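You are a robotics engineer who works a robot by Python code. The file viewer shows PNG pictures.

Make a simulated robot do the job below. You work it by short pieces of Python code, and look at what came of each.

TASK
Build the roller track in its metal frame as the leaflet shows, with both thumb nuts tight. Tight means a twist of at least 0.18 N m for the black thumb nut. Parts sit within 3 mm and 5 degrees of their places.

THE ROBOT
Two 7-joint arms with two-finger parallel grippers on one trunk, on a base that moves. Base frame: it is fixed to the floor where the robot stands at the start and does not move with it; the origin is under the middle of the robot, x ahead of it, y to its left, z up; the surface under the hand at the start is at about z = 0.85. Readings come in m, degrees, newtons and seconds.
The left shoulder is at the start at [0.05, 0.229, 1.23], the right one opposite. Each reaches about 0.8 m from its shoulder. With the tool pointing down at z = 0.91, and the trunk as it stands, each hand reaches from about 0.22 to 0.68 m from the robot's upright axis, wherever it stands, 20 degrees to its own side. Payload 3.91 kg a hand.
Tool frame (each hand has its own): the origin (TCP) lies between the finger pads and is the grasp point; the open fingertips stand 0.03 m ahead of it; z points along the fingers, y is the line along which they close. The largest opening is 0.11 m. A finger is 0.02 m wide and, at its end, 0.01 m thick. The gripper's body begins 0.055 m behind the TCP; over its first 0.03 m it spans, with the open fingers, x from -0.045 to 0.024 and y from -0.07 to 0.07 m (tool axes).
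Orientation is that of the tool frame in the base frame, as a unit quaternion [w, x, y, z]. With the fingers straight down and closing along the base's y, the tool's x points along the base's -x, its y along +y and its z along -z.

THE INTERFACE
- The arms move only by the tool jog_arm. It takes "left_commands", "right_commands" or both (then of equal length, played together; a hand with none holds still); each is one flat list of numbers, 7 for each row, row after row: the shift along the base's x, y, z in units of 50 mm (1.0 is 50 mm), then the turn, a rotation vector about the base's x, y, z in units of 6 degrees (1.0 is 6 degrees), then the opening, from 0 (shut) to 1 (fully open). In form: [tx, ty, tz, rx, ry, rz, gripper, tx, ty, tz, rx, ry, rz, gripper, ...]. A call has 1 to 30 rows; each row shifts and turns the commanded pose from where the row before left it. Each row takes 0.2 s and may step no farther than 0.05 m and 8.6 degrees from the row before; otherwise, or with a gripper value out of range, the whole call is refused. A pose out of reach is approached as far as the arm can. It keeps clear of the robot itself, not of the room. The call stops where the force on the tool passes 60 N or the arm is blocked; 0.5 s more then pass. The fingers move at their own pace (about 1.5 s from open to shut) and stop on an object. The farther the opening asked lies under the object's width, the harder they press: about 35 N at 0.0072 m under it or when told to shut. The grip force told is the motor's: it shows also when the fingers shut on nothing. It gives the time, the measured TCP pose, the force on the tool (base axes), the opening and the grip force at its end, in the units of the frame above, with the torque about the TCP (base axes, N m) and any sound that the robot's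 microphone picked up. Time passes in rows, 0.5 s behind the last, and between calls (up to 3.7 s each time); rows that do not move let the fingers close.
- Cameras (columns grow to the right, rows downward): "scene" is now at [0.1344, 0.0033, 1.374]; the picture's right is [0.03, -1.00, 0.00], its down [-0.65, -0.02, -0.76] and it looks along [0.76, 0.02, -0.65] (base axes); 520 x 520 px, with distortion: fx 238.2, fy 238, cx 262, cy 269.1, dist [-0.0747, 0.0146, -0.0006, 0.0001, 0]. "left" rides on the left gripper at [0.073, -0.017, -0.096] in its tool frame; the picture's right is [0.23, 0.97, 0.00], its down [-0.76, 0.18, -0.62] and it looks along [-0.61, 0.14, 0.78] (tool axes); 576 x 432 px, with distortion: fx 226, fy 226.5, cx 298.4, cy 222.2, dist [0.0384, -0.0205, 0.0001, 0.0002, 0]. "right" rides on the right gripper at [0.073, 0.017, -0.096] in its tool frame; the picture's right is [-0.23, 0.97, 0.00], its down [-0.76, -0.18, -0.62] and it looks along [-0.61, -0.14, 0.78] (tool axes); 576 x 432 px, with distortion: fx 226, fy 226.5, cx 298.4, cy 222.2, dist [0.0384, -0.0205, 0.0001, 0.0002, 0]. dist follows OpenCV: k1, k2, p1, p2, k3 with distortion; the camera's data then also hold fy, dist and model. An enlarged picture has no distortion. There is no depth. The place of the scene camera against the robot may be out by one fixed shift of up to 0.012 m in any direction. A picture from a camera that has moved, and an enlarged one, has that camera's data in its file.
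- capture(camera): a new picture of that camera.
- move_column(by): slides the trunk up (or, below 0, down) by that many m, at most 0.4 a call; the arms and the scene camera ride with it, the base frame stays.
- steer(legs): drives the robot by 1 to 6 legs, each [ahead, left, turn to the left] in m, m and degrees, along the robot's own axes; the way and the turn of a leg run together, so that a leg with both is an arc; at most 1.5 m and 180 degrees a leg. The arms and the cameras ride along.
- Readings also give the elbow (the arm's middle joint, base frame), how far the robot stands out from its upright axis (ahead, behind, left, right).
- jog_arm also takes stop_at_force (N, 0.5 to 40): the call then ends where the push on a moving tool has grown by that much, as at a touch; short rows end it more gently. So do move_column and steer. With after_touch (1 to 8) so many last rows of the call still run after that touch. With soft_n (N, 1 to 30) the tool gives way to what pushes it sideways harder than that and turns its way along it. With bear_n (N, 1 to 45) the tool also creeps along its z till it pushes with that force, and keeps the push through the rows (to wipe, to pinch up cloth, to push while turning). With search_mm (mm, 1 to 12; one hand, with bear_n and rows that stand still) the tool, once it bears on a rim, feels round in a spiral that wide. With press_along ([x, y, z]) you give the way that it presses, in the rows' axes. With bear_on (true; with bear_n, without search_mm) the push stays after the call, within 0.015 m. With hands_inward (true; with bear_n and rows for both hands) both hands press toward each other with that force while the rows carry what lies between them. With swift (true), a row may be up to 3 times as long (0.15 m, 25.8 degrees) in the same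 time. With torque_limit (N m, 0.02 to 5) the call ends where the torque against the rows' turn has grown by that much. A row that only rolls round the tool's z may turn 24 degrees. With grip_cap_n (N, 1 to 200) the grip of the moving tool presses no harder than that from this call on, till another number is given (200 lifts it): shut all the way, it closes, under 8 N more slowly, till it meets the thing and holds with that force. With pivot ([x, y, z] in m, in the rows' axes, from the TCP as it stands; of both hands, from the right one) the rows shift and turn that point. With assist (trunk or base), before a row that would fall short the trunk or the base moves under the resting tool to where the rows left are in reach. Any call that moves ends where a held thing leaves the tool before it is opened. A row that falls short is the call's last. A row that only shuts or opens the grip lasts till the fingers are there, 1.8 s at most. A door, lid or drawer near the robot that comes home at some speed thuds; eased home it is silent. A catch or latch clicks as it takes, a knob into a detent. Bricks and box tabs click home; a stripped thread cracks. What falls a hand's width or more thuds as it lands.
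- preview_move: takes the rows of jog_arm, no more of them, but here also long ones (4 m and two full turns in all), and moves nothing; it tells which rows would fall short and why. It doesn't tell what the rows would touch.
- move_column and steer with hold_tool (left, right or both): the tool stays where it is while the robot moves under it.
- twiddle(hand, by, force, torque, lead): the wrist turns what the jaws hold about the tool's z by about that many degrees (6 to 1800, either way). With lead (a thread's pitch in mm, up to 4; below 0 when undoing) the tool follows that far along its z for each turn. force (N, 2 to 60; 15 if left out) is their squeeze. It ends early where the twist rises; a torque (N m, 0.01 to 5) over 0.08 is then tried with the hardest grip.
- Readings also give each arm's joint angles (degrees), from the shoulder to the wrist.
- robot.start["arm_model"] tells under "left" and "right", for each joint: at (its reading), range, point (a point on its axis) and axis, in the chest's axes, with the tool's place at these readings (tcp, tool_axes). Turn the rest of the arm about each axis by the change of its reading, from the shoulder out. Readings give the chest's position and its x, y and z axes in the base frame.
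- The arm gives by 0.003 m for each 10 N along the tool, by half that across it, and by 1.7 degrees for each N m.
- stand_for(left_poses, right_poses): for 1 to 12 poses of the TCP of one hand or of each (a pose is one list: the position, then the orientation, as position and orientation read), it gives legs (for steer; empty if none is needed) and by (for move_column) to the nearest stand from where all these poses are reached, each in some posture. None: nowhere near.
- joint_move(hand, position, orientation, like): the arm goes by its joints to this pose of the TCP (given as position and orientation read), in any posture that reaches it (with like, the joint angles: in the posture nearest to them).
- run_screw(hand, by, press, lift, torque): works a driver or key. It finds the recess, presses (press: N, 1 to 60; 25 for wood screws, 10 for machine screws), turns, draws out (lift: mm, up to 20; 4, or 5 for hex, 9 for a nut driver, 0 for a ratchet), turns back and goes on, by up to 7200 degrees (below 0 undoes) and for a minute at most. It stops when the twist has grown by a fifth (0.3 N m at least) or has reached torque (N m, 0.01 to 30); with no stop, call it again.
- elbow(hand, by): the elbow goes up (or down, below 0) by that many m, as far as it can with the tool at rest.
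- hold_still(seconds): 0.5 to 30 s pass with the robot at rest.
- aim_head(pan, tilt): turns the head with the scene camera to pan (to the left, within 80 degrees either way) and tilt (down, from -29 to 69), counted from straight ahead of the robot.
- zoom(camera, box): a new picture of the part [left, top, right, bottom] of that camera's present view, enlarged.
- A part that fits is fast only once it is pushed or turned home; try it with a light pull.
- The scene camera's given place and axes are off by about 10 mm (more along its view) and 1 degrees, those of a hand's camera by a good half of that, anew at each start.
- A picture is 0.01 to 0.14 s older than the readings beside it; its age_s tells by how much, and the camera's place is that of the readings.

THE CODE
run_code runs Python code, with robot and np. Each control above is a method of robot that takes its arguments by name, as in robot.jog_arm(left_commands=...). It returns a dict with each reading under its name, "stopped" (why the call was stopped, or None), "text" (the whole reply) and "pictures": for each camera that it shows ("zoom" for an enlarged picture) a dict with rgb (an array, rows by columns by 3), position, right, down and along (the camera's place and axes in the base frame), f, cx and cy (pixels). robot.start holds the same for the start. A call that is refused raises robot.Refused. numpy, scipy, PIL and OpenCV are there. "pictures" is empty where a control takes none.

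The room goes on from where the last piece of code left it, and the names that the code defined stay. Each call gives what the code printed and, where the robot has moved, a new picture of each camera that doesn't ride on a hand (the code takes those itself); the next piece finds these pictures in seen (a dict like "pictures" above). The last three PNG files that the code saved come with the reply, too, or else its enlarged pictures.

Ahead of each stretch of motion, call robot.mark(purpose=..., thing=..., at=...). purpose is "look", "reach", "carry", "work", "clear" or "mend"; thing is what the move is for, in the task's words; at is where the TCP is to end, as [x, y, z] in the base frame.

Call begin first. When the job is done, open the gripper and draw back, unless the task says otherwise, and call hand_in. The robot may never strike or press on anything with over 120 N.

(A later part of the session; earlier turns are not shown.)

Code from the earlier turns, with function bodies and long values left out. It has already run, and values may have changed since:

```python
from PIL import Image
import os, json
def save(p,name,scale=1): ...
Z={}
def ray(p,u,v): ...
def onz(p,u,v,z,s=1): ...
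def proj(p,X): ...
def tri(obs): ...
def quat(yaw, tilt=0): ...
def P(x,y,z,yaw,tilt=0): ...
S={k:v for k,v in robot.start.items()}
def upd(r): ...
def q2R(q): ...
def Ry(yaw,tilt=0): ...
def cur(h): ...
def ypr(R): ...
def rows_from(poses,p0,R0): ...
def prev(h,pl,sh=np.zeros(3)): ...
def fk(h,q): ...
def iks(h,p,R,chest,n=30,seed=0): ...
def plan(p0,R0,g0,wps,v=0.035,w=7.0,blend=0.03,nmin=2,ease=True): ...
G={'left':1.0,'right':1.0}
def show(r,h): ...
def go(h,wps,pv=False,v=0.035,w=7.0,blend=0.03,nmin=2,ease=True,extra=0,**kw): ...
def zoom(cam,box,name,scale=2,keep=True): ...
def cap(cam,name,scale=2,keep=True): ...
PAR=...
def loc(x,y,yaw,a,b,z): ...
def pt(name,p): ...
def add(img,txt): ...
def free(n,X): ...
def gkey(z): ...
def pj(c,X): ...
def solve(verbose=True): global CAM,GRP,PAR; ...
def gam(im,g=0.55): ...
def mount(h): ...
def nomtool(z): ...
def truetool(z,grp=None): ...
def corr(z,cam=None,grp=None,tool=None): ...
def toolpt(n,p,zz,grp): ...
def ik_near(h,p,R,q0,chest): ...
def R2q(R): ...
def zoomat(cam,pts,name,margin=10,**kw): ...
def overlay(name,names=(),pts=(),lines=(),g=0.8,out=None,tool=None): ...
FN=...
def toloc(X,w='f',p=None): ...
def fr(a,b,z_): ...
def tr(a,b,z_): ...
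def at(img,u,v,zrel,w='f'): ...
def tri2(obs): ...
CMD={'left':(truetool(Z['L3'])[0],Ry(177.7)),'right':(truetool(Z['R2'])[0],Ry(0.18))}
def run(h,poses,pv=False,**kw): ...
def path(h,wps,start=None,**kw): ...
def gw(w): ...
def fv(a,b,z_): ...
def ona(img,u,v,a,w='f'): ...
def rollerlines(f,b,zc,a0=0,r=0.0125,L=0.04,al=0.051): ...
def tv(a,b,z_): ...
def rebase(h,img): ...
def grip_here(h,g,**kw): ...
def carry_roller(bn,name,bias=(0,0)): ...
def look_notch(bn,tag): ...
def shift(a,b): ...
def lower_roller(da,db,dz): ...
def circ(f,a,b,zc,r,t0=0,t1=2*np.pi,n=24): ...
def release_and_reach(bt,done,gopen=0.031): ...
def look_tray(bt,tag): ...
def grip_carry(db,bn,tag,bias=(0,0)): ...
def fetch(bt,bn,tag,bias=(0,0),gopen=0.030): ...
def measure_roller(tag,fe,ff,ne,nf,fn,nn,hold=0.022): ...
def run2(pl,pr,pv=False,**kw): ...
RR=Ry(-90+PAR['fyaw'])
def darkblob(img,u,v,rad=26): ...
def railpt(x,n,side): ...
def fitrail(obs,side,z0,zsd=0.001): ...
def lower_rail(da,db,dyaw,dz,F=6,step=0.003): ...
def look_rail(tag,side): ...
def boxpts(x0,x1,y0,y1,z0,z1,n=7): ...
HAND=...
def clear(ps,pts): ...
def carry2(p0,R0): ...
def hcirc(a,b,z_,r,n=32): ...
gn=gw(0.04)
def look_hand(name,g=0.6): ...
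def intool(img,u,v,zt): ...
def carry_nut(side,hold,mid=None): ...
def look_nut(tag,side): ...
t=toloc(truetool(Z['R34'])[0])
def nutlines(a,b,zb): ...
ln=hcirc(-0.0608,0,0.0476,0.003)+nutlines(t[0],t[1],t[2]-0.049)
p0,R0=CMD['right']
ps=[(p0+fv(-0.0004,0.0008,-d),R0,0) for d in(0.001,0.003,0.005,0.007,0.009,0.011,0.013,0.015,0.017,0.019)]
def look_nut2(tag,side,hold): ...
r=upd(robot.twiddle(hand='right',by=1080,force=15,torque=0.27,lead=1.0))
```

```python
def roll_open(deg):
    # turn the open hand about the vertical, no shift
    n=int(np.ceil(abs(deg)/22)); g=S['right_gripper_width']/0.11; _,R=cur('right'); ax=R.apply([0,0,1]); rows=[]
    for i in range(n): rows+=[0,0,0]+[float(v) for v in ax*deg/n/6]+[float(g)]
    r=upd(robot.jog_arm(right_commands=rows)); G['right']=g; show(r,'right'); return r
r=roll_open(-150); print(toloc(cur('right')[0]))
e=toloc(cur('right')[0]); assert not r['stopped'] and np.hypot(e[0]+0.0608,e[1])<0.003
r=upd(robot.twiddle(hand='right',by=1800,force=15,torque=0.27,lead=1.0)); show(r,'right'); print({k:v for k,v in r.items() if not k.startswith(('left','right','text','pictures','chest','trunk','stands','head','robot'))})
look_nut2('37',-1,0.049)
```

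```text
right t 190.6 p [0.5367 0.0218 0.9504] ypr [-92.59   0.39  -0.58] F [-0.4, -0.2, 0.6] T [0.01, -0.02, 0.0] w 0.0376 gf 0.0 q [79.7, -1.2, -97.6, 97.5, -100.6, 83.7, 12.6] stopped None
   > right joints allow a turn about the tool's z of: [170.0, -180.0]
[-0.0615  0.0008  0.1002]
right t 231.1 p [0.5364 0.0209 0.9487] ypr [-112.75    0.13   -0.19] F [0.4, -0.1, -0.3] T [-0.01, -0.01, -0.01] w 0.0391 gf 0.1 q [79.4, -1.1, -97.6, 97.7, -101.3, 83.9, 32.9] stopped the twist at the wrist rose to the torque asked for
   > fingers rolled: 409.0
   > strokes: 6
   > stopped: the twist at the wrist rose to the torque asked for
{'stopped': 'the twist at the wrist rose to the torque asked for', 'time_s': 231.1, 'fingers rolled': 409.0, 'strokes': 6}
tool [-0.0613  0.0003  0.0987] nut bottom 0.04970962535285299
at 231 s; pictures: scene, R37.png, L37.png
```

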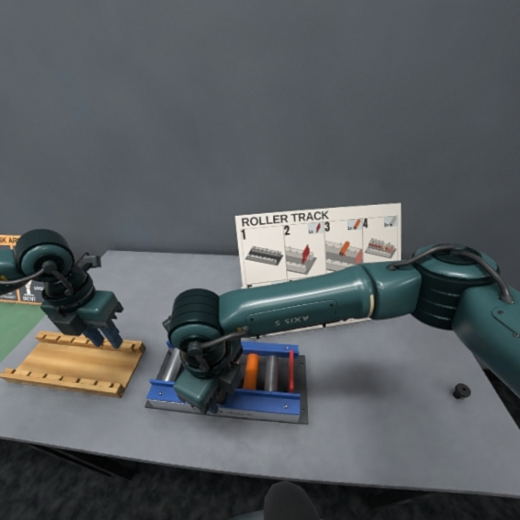

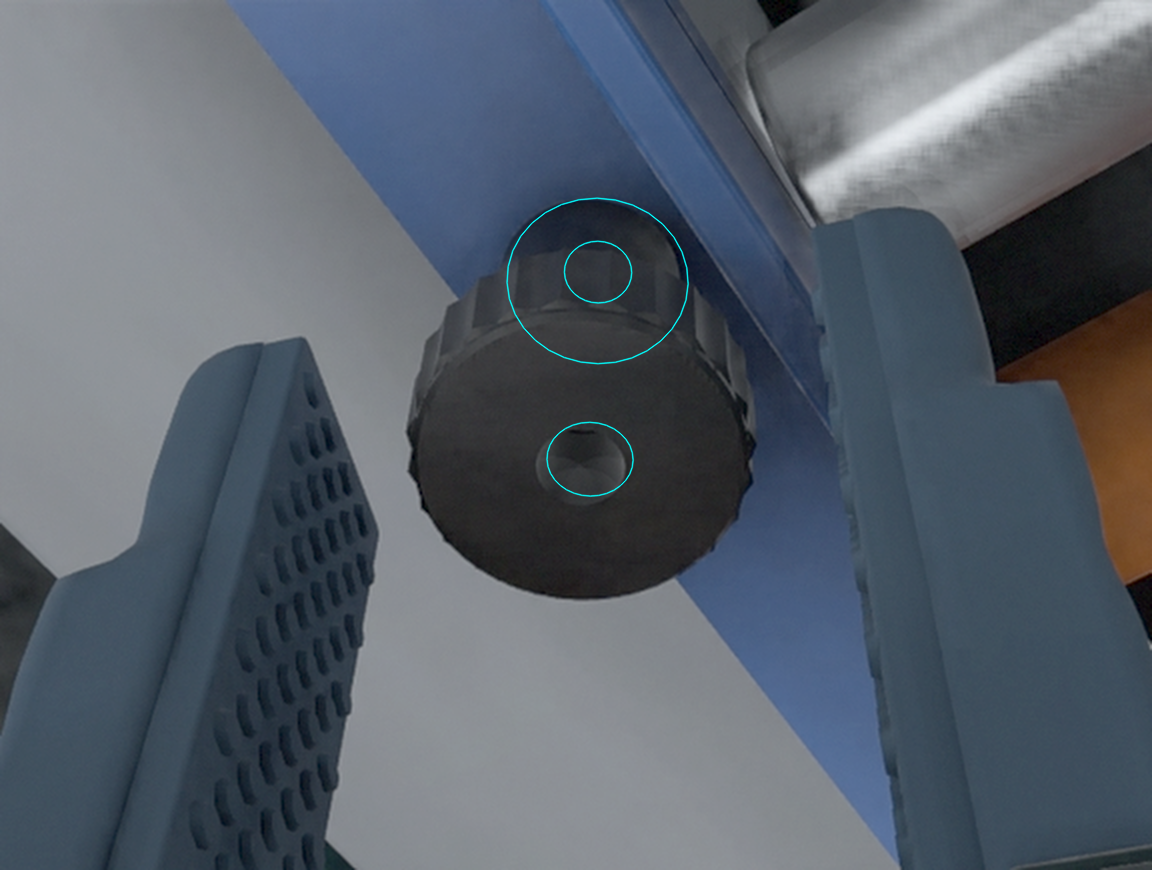

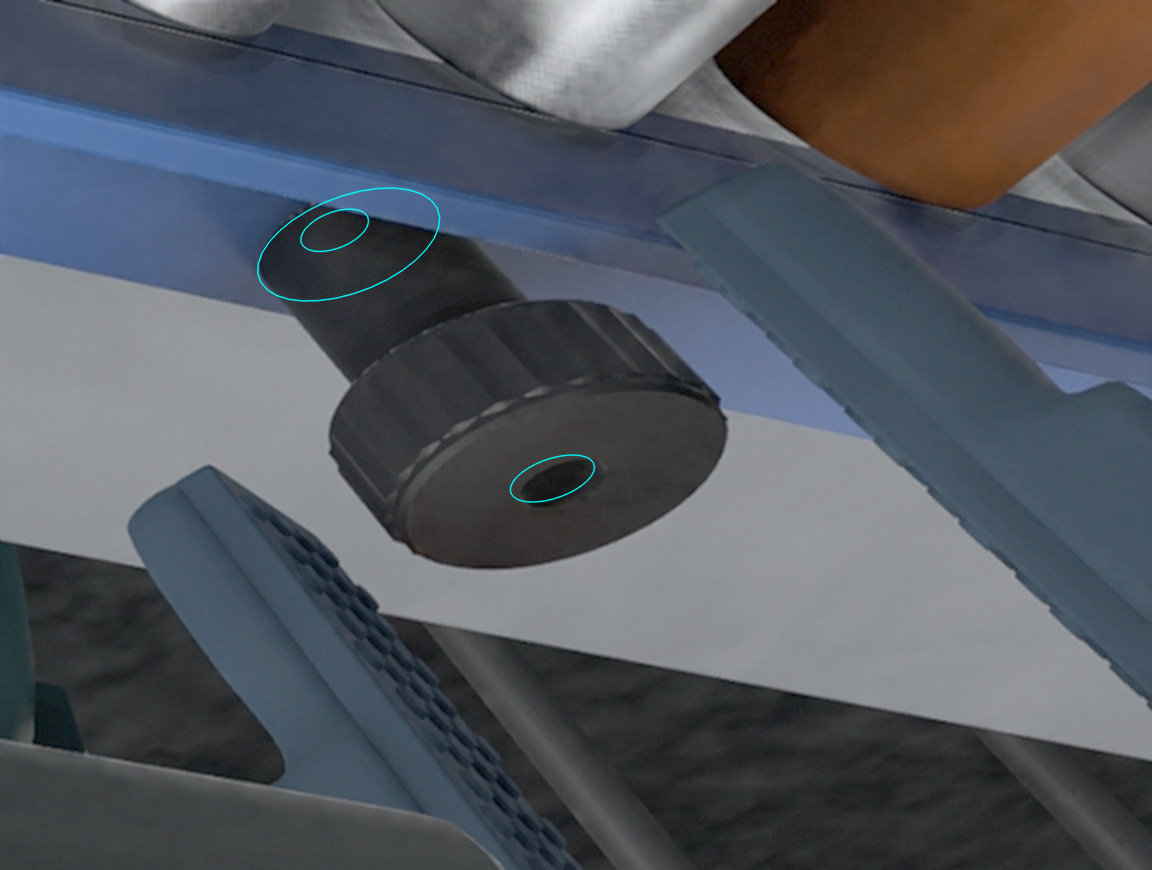

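```python
zoomat('left',[fr(-0.0608+a,b,z_) for a in(-0.005,0.005) for b in(-0.005,0.005) for z_ in(0.047,0.064)],'Lfoot',margin=1)
for n in('Lstud','Lfoot'): print(n,Z[n]['f'],Z[n]['cx'],Z[n]['cy'],Z[n]['position'])
def crop(n,X,w=130,h=100,k=4,g=0.5,lines=()):
    overlay(n,lines=lines,g=g,out='tmp_'); im=Image.open('tmp_.png'); c=pj(corr(Z[n]),X); x0,y0=int(c[0]-w),int(c[1]-h)
    os.remove('tmp_.png'); return im.crop((x0,y0,x0+2*w,y0+2*h)).resize((2*w*k,2*h*k),Image.LANCZOS),x0,y0
A,xa,ya=crop('Lstud',fr(-0.0608,0,0.054),w=150,h=130,k=3); B,xb,yb=crop('Lfoot',fr(-0.0608,0,0.054),w=150,h=130,k=3); print(xa,ya,xb,yb)
A.save('a.png'); B.save('b.png'); Image.blend(A,B,0.5).save('c.png')
```

```text
Lstud 1385.8 -880.4 25.8 [0.6824 0.2665 1.0865]
Lfoot 1385.8 -880.4 25.8 [0.6824 0.2666 1.0865]


405 291 406 291
at 231 s; pictures: a.png, b.png, c.png
```

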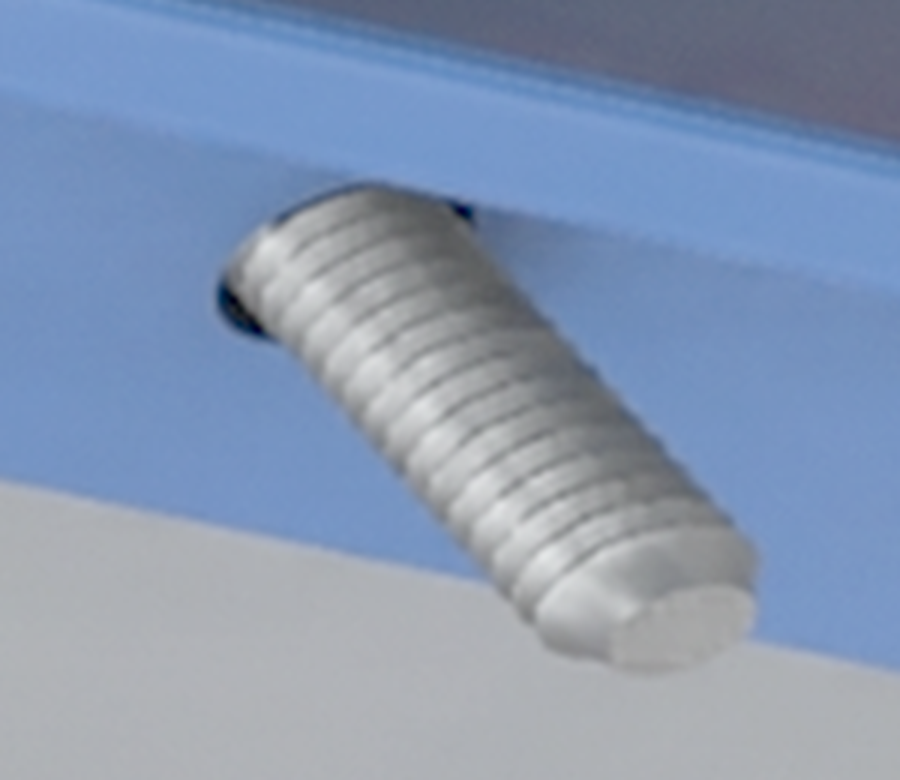

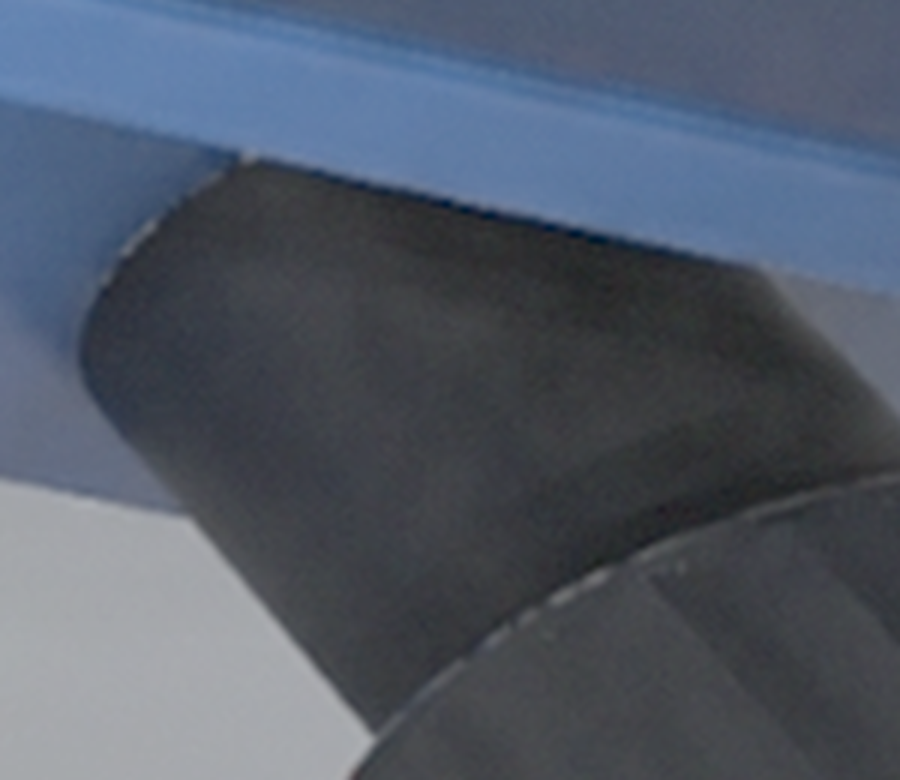

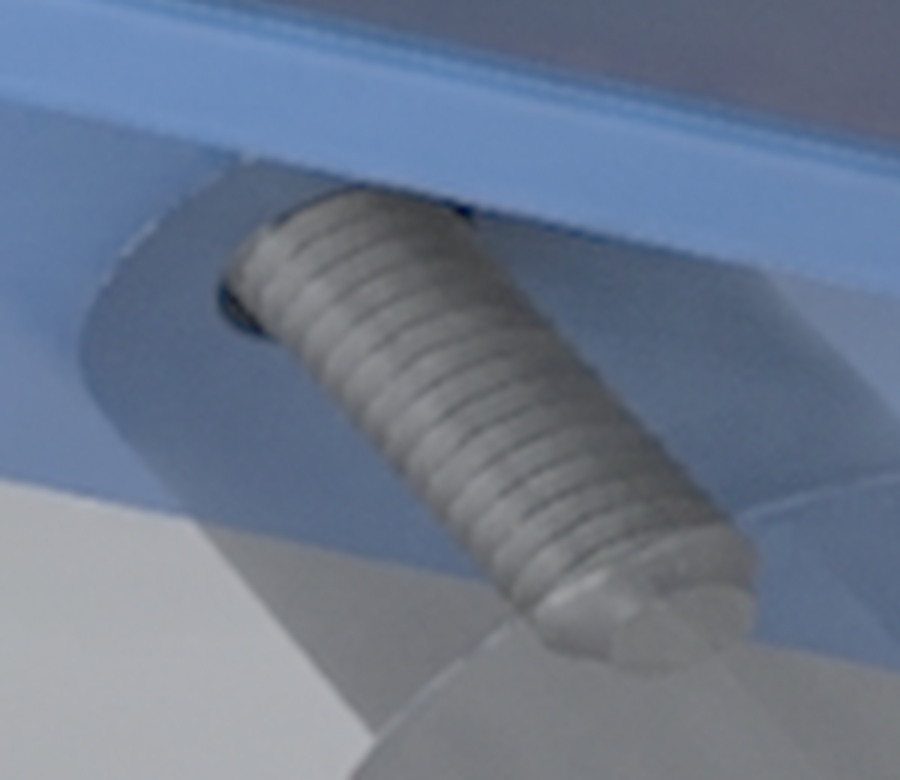

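```python
H_=[(217,295),(235,250),(290,208),(350,184),(473,212),(245,333)]; C_=[(79,350),(95,300),(140,238),(195,190),(243,157)]
cv=lambda q,x0,y0:((q[0]+.5)/3-.5+x0,(q[1]+.5)/3-.5+y0)
def rr(img,uv,a,b,z_): X=at(img,*uv,z_); return np.hypot(X[0]-a,X[1]-b)
top=at('Lstud',*cv((684,627),xa,ya),PAR['zs']); print('stud top',top)
for z_ in np.arange(0.046,0.0511,0.0005):
    print(round(z_,4),'hole r',np.round([rr('Lstud',cv(q,xa,ya),top[0],top[1],z_)*1000 for q in H_],1),'collar r',np.round([rr('Lstud',cv(q,xa,ya),top[0],top[1],z_)*1000 for q in C_],1))
```

```text
stud top [-0.061  -0.0015  0.063 ]
0.046 hole r [3.8 2.5 1.4 1.5 4.4 5.1] collar r [7.6 6.5 5.4 4.8 4.7]
0.0465 hole r [3.6 2.8 2.1 2.1 3.9 4.6] collar r [7.6 6.7 5.8 5.5 5.4]
0.047 hole r [3.7 3.2 2.8 2.7 3.5 4.2] collar r [7.6 7.  6.4 6.1 6.2]
0.0475 hole r [3.8 3.8 3.6 3.4 3.3 3.9] collar r [7.7 7.3 7.  6.8 6.9]
0.048 hole r [4.1 4.4 4.3 4.2 3.1 3.7] collar r [7.9 7.7 7.6 7.5 7.6]
0.0485 hole r [4.5 5.  5.1 4.9 3.2 3.7] collar r [8.2 8.2 8.2 8.3 8.4]
0.049 hole r [5.  5.7 5.8 5.6 3.5 3.9] collar r [8.5 8.6 8.8 9.  9.1]
0.0495 hole r [5.6 6.4 6.6 6.4 3.8 4.2] collar r [8.9 9.2 9.5 9.7 9.9]
0.05 hole r [6.2 7.1 7.3 7.1 4.3 4.5] collar r [ 9.3  9.7 10.2 10.4 10.6]
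0.0505 hole r [6.8 7.8 8.  7.8 4.9 5. ] collar r [ 9.8 10.3 10.9 11.2 11.3]
0.051 hole r [7.4 8.5 8.8 8.6 5.5 5.6] collar r [10.3 10.9 11.5 11.9 12.1]
at 231 s; pictures: none, as the robot has not moved
```

```python
print('sweep clearance',clear([(fr(0.0608,0,0.098),Ry(-92.3-d),0) for d in range(0,171,10)],HAND))
CMD['right']=(nomtool(Z['R37'])[0],nomtool(Z['R37'])[1]); G['right']=S['right_gripper_width']/0.11; p0,R0=CMD['right']
n2=toloc(pt('nut2',PAR)); gp=fr(n2[0],n2[1],0.0495); print(n2)
ps=path('right',[(p0+[0,0,0.02],R0,gn)],v=0.012,ease=False)
ps+=path('right',[(p0+[0,0,0.05],R0,gn),(fr(-0.035,-0.22,0.145),RR,gn),(gp+[0,0,0.07],RR,gn),(gp+[0,0,0.03],RR,gn)],start=ps[-1],v=0.042,blend=0.025)
ps+=[(gp+[0,0,d],RR,gn) for d in(0.021,0.012,0.005,0)]
print(len(ps),clear(ps,HAND),min(toloc(p)[2]-0.03 for p,_,_ in ps if -0.18<toloc(p)[1]<-0.08)); run('right',ps,pv=True)
robot.mark(purpose="clear",thing="near thumb nut",at=[float(v) for v in ps[1][0]])
robot.mark(purpose="reach",thing="second thumb nut",at=[float(v) for v in gp])
r=run('right',ps); look_hand('R38')
zoomat('scene',[fr(a,b,0.05) for a in(-0.075,0.075) for b in(-0.15,0.15)],'S38',margin=3);
```

```text
sweep clearance (np.float64(0.03454210539093022), 6)
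[-0.0017 -0.4854  0.0293]
22 (np.float64(0.15730793694865866), 0) 0.11584482204250726
22 rows every row is in reach
right t 235.9 p [ 0.5764 -0.4667  0.8998] ypr [-92.43   0.     0.  ] F [0.3, 1.1, -0.8] T [0.01, -0.01, -0.03] w 0.0403 gf 0.0 q [77.5, 79.9, -103.8, 111.5, -102.3, 66.8, -53.1] stopped None
   > right joints allow a turn about the tool's z of: [220.0, -120.0]
   meas-cmd mm [-0.3 -0.2  0.1] deg [ 0.   0.  -0.1] chest z 1.2333

tool [-0.0016 -0.4849  0.0499]
at 236 s; pictures: scene, R38.png, S38.png
```

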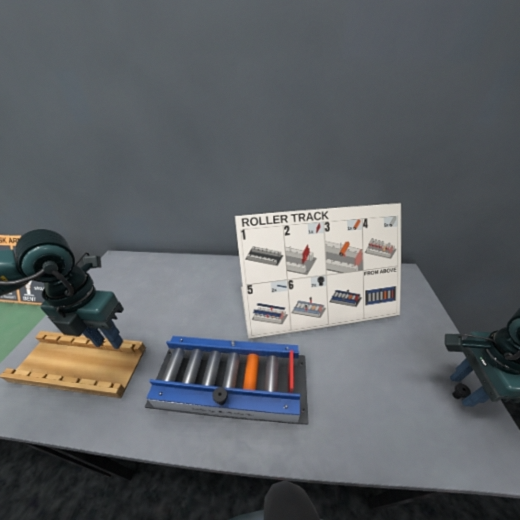

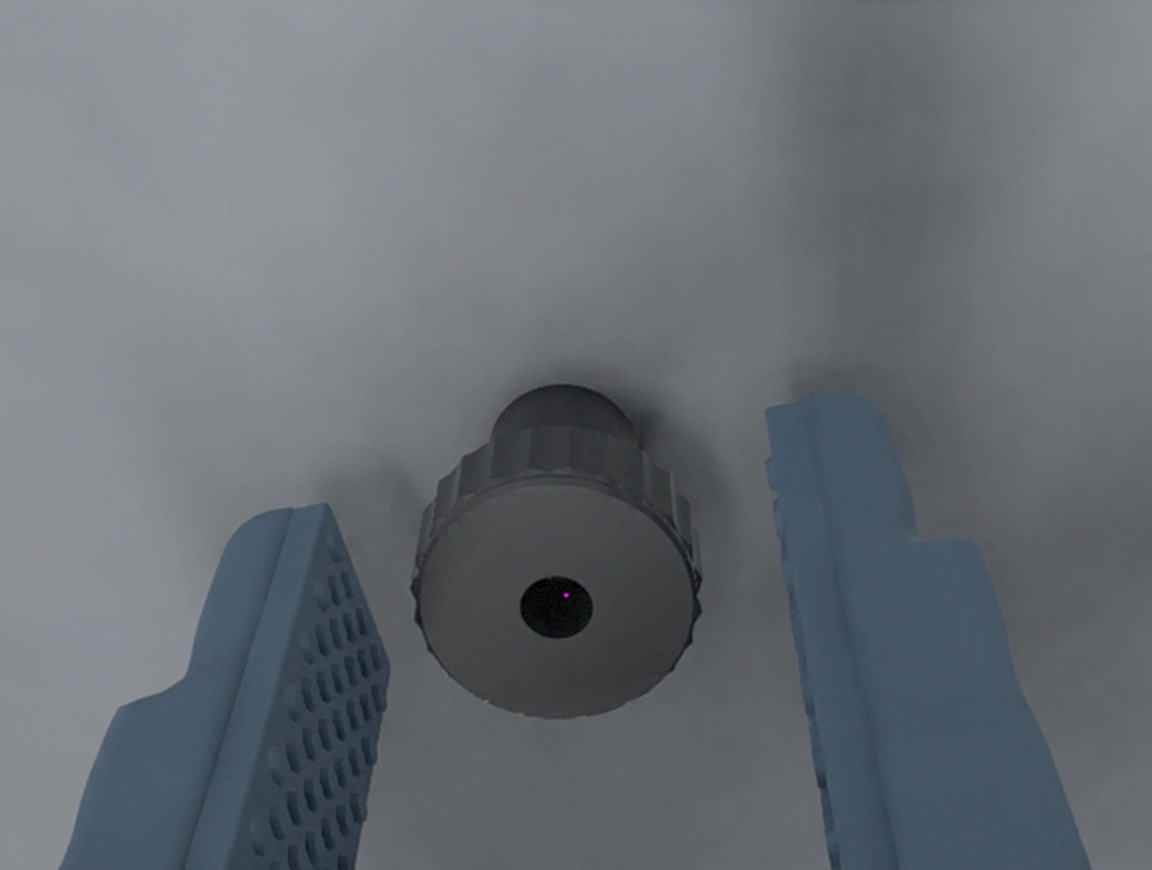

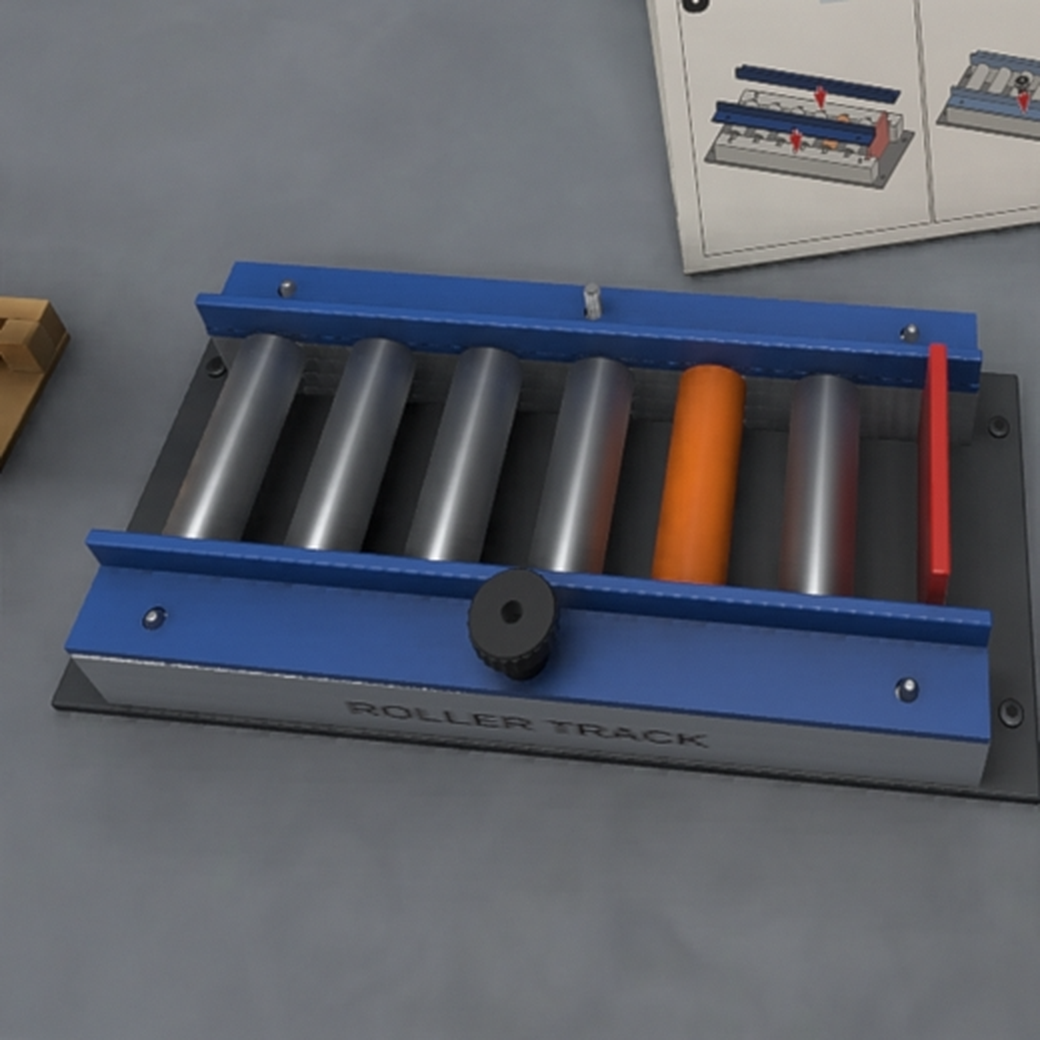

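```python
print(intool('R38',556,607,0.0205))
CMD['right']=(truetool(Z['R38'])[0],RR)
r=grip_here('right',0); assert not r['stopped'] and 0.022<S['right_gripper_width']<0.029
r=carry_nut(1,0.0497,mid=[(fr(0.045,-0.17,0.155),RR,0)])
def look_nut3(tag,side,hold):
    a0=side*0.0608
    zoom('right',[100,30,420,270],'R'+tag+'w'); overlay('R'+tag+'w',FN,g=0.65)
    zoomat('right',[fr(a0+a,b,z_) for a in(-0.016,0.016) for b in(-0.016,0.016) for z_ in(0.045,0.10)],'R'+tag,margin=1)
    zoomat('left',[fr(a0+a,b,z_) for a in(-0.02,0.02) for b in(-0.02,0.02) for z_ in(0.045,0.10)],'L'+tag,margin=1)
    t=toloc(truetool(Z['R'+tag])[0]); print('tool',t,'nut bottom',t[2]-hold)
    ln=hcirc(a0,0,0.0476,0.003)+nutlines(t[0],t[1],t[2]-hold)
    overlay('R'+tag,lines=ln,g=0.6); overlay('L'+tag,lines=ln,g=0.6)
look_nut3('39',1,0.0497)
```

```text
[-0.0005 -0.001   0.0205]
right t 236.7 p [ 0.5764 -0.4666  0.8996] ypr [-92.43   0.     0.  ] F [-0.3, 0.6, -0.2] T [0.04, -0.03, 0.0] w 0.0231 gf 34.8 q [77.5, 79.9, -103.8, 111.5, -102.3, 66.7, -53.0] stopped None
   > right joints allow a turn about the tool's z of: [220.0, -120.0]
   meas-cmd mm [-0.3 -0.7 -0.5] deg [ 0.   0.  -0.1] chest z 1.2333
24 (np.float64(0.05626037816471064), 22) 0.10540226912771597
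right t 241.8 p [0.6596 0.0162 0.9689] ypr [-92.43   0.     0.  ] F [1.6, -0.4, -0.9] T [0.01, -0.02, 0.0] w 0.0231 gf 35.2 q [83.5, -2.2, -95.5, 74.5, -94.9, 83.3, -10.1] stopped None
   > right joints allow a turn about the tool's z of: [180.0, -160.0]
   meas-cmd mm [0.7 0.2 1.1] deg [ 0.   0.  -0.1] chest z 1.2313
base.NR 485 862; base.FR 834 808; wo.FR 832 857; ws.FR 778 865; wi.FR 748 869; pin.FR 791 833; scr.NR 528 846; scr.FR 771 808; stud.N 200 615; stud.F 698 507; notch.N2 107 208; notch.N3 230 411; notch.N4 325 566; notch.N5 399 687; notch.N6 459 786; notch.F2 502 88; notch.F3 577 322; notch.F4 634 498; notch.F5 677 634; notch.F6 712 742; 
tool [0.0614 0.0008 0.1181] nut bottom 0.06835666701568974
at 242 s; pictures: scene, R39w.png, R39.png, L39.png
```

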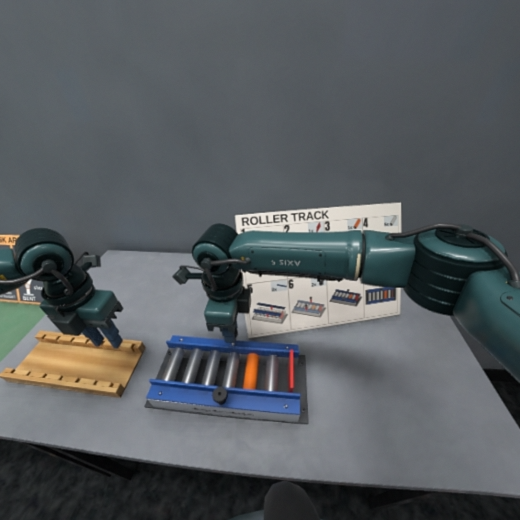

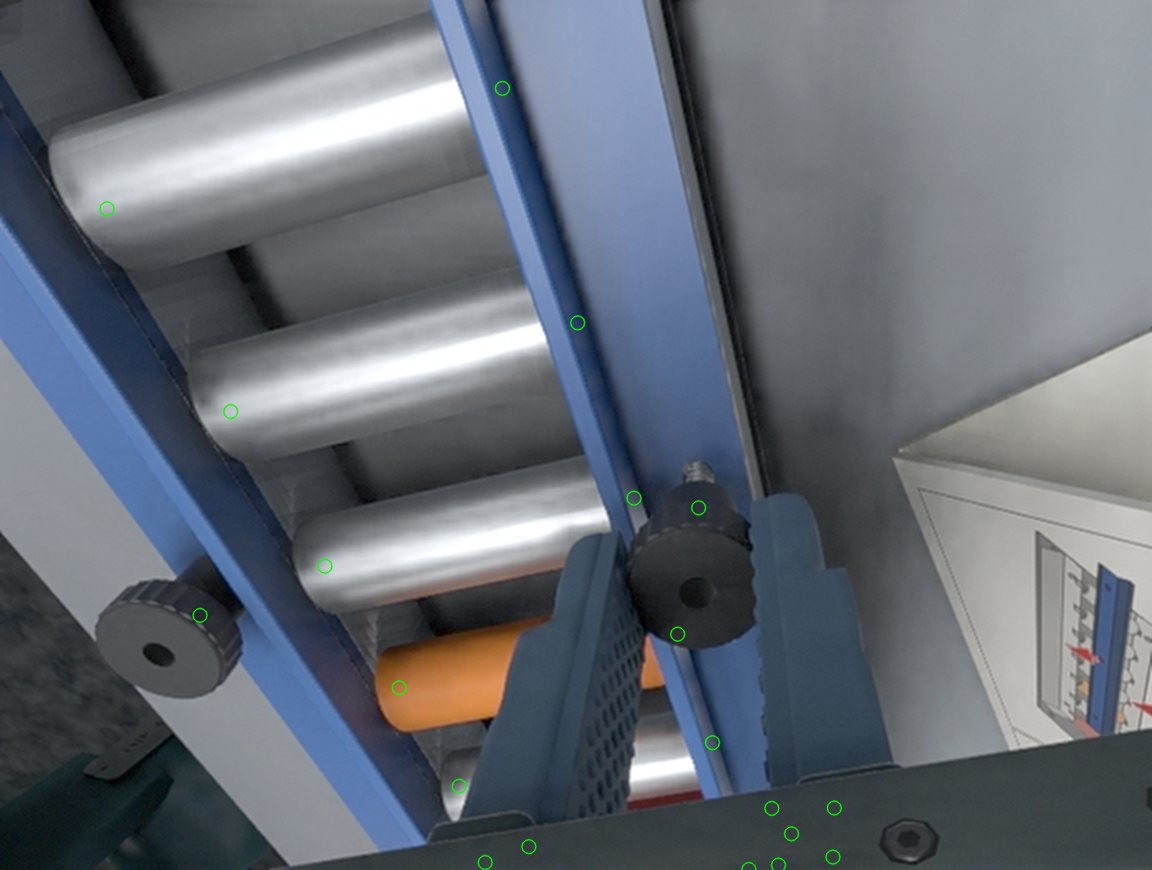

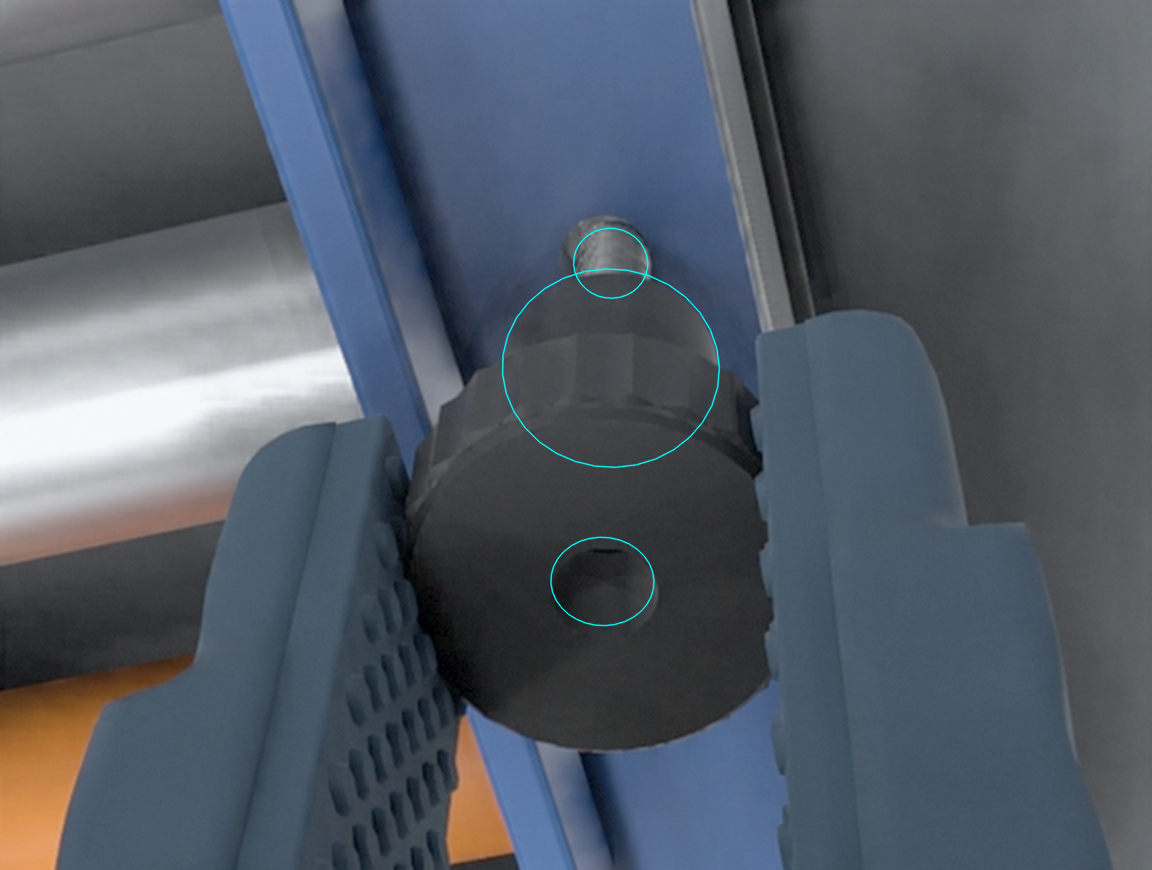

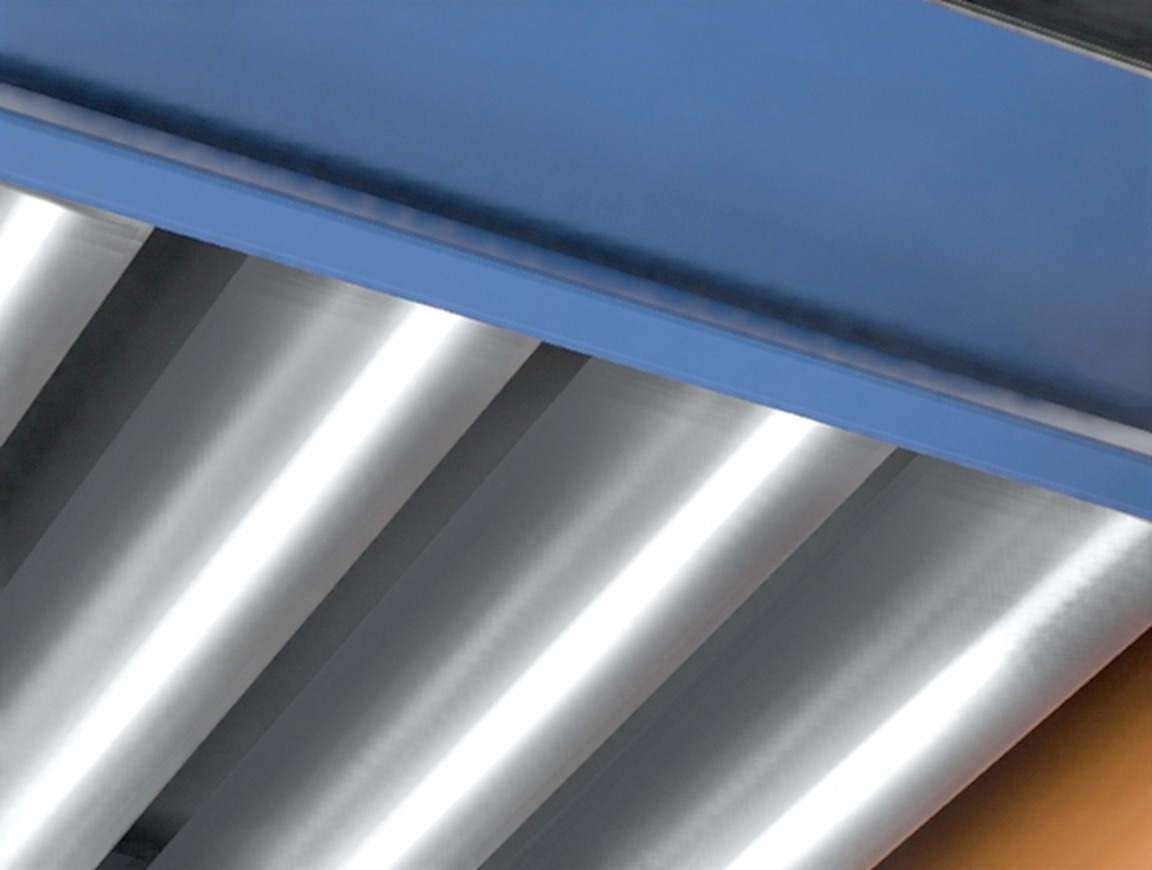

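```python
zoomat('scene',[fr(0.0608+a,b,z_) for a in(-0.02,0.02) for b in(-0.02,0.02) for z_ in(0.045,0.10)],'S39',margin=1)
t=toloc(truetool(Z['R39'])[0])
A,xa,ya=crop('S39',fr(0.0608,0,0.065),w=170,h=150,k=3,lines=hcirc(0.0608,0,0.0476,0.003)+hcirc(0.0608,0,0.0628,0.002)+hcirc(0.0608,0,t[2]-0.0497,0.008)); A.save('a.png')
```

```text
at 242 s; pictures: S39.png, a.png
```

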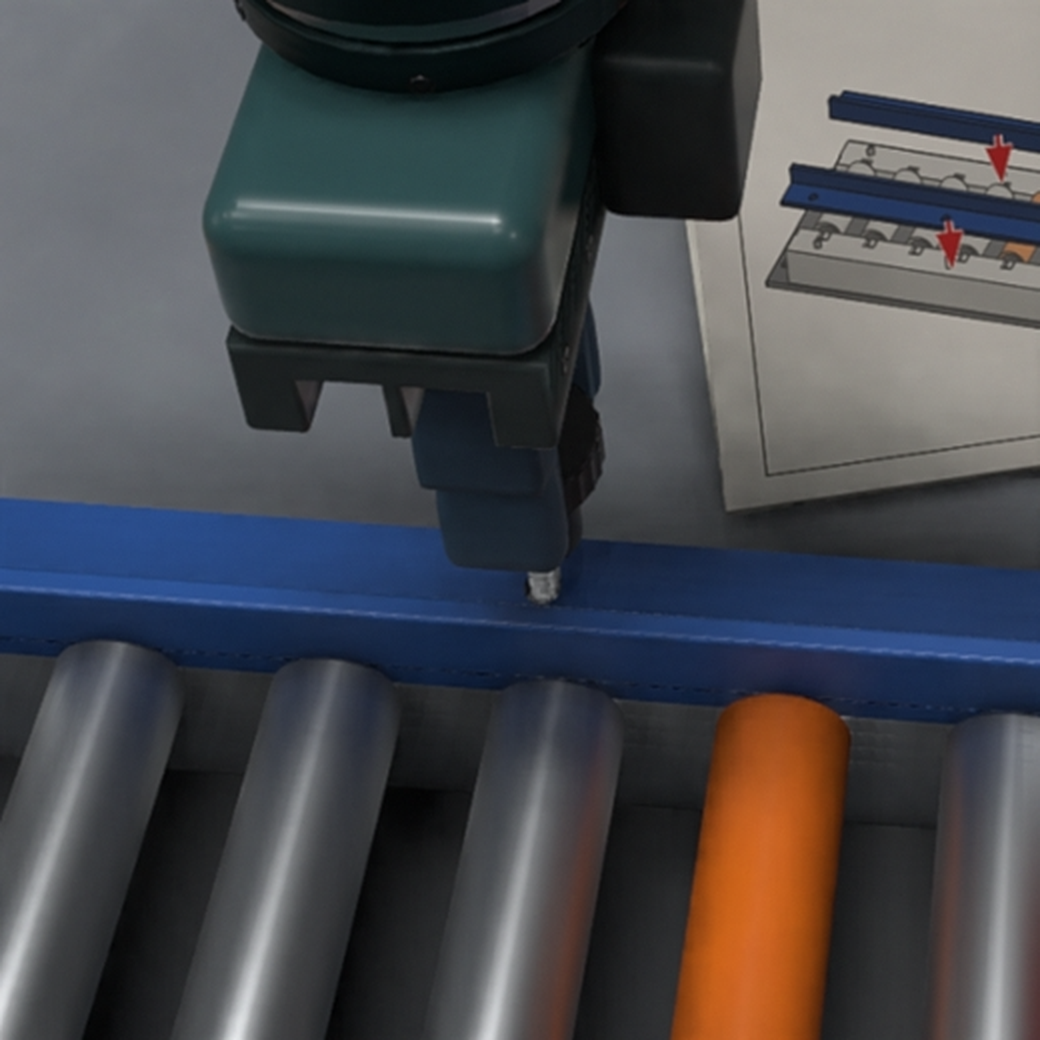

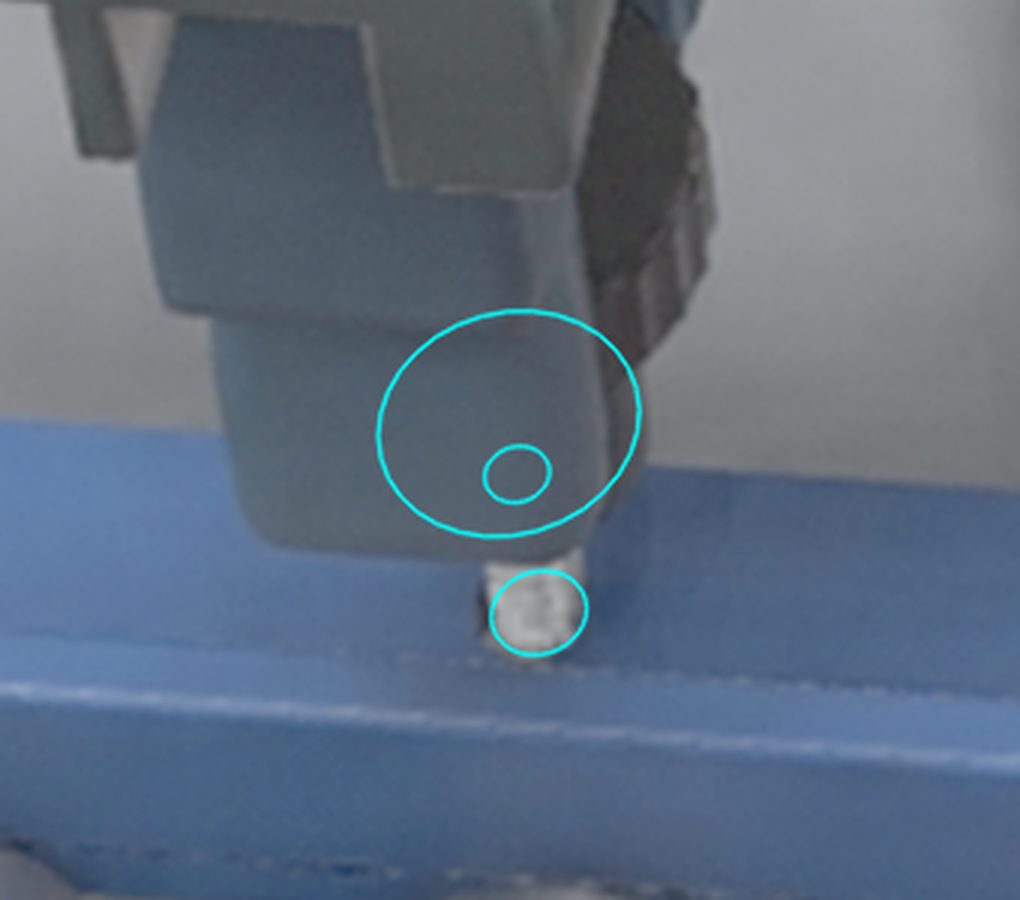

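```python
p0,R0=CMD['right']
ps=[(p0+fv(-0.0007,0.0005,-d),R0,0) for d in(0.001,0.003,0.005,0.007,0.009,0.011,0.013,0.015,0.017,0.019)]
r=run('right',ps,stop_at_force=6); print(toloc(cur('right')[0]))
def look_far(tag,hold=0.0497):
    a0=0.0608
    zoomat('right',[fr(a0+a,b,z_) for a in(-0.016,0.016) for b in(-0.016,0.016) for z_ in(0.045,0.10)],'R'+tag,margin=1)
    t=toloc(truetool(Z['R'+tag])[0]); print('tool',t,'nut bottom',t[2]-hold)
    ln=hcirc(a0,0,0.0476,0.003)+nutlines(a0,0,t[2]-hold); overlay('R'+tag,lines=ln,g=0.6)
    zoomat('scene',[fr(a0+a,b,z_) for a in(-0.02,0.02) for b in(-0.02,0.02) for z_ in(0.045,0.10)],'S'+tag,margin=1,keep=False)
    crop('S'+tag,fr(a0,0,0.065),w=170,h=150,k=3,lines=ln)[0].save('a.png')
look_far('40')
```

```text
right t 244.3 p [0.6595 0.0172 0.9541] ypr [-92.43  -0.08   0.08] F [-0.1, 0.5, 0.2] T [0.02, -0.06, 0.0] w 0.0231 gf 35.1 q [82.3, -2.5, -96.4, 73.7, -95.8, 82.0, -10.3] stopped stopped in row 10 (right hand): the force on the tool changed by as much as was asked; the commanded pose now lies on the row's line, as far along as the tool got
   > right joints allow a turn about the tool's z of: [180.0, -160.0]
   > stopped in row 10 (right hand): the force on the tool changed by as much as was asked; the commanded pose now lies on the row's line, as far along as the tool got
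   meas-cmd mm [1.3 0.6 5.3] deg [-0.08 -0.08 -0.1 ] chest z 1.2313
[0.0614 0.0012 0.1039]
tool [0.061  0.0006 0.1045] nut bottom 0.05475274450205866
at 244 s; pictures: scene, R40.png, a.png
```

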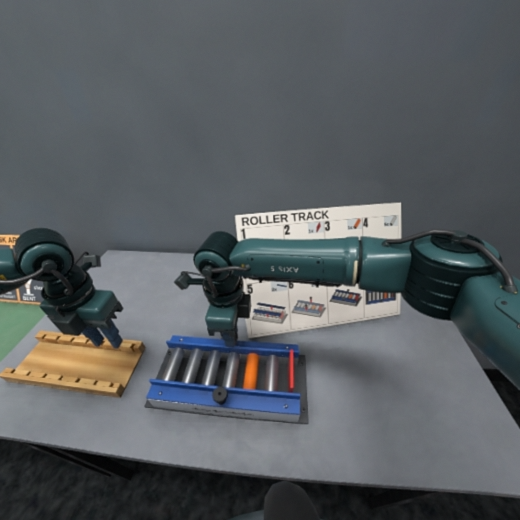

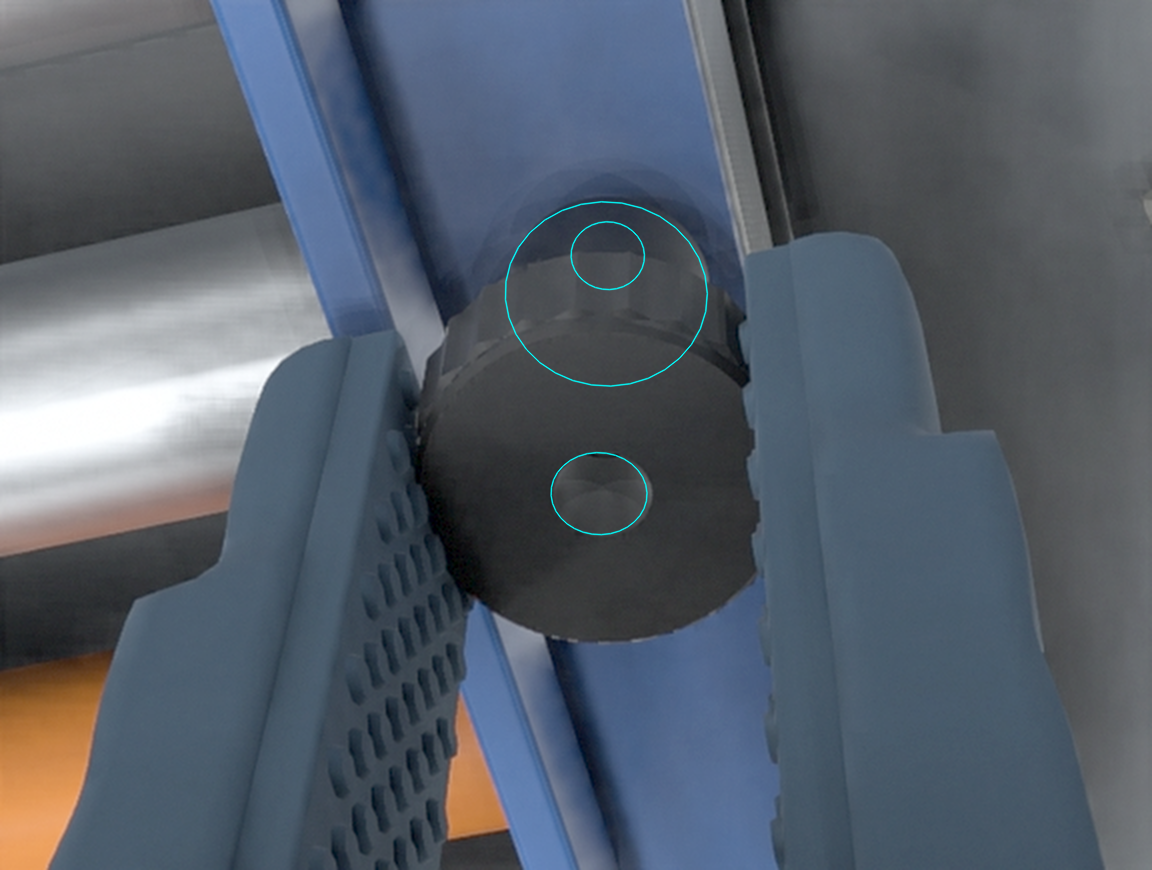

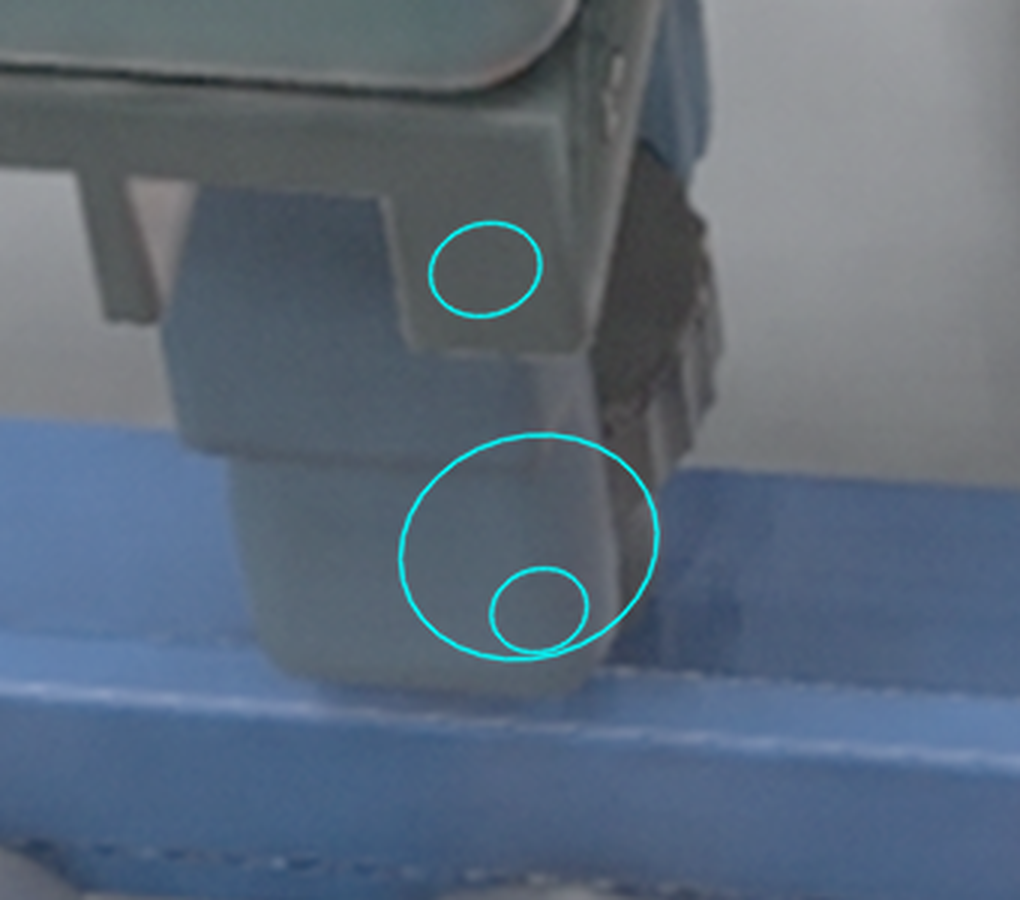

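```python
robot.mark(purpose="work",thing="far thumb nut",at=[float(v) for v in fr(0.0608,0,0.0995)])
r=upd(robot.twiddle(hand='right',by=1800,force=15,torque=0.27,lead=1.0)); show(r,'right')
look_far('41')
```

```text
right t 302.5 p [0.6595 0.0165 0.9508] ypr [107.41  -0.06  -0.67] F [0.2, 0.3, -0.6] T [0.01, 0.0, 0.0] w 0.0378 gf 0.0 q [79.1, -2.1, -92.8, 74.3, -100.5, 84.5, 150.0] stopped None
   > fingers rolled: 1060.0
   > strokes: 7
tool [ 0.0613 -0.0007  0.1005] nut bottom 0.050773875757917995
at 303 s; pictures: scene, R41.png, a.png
```

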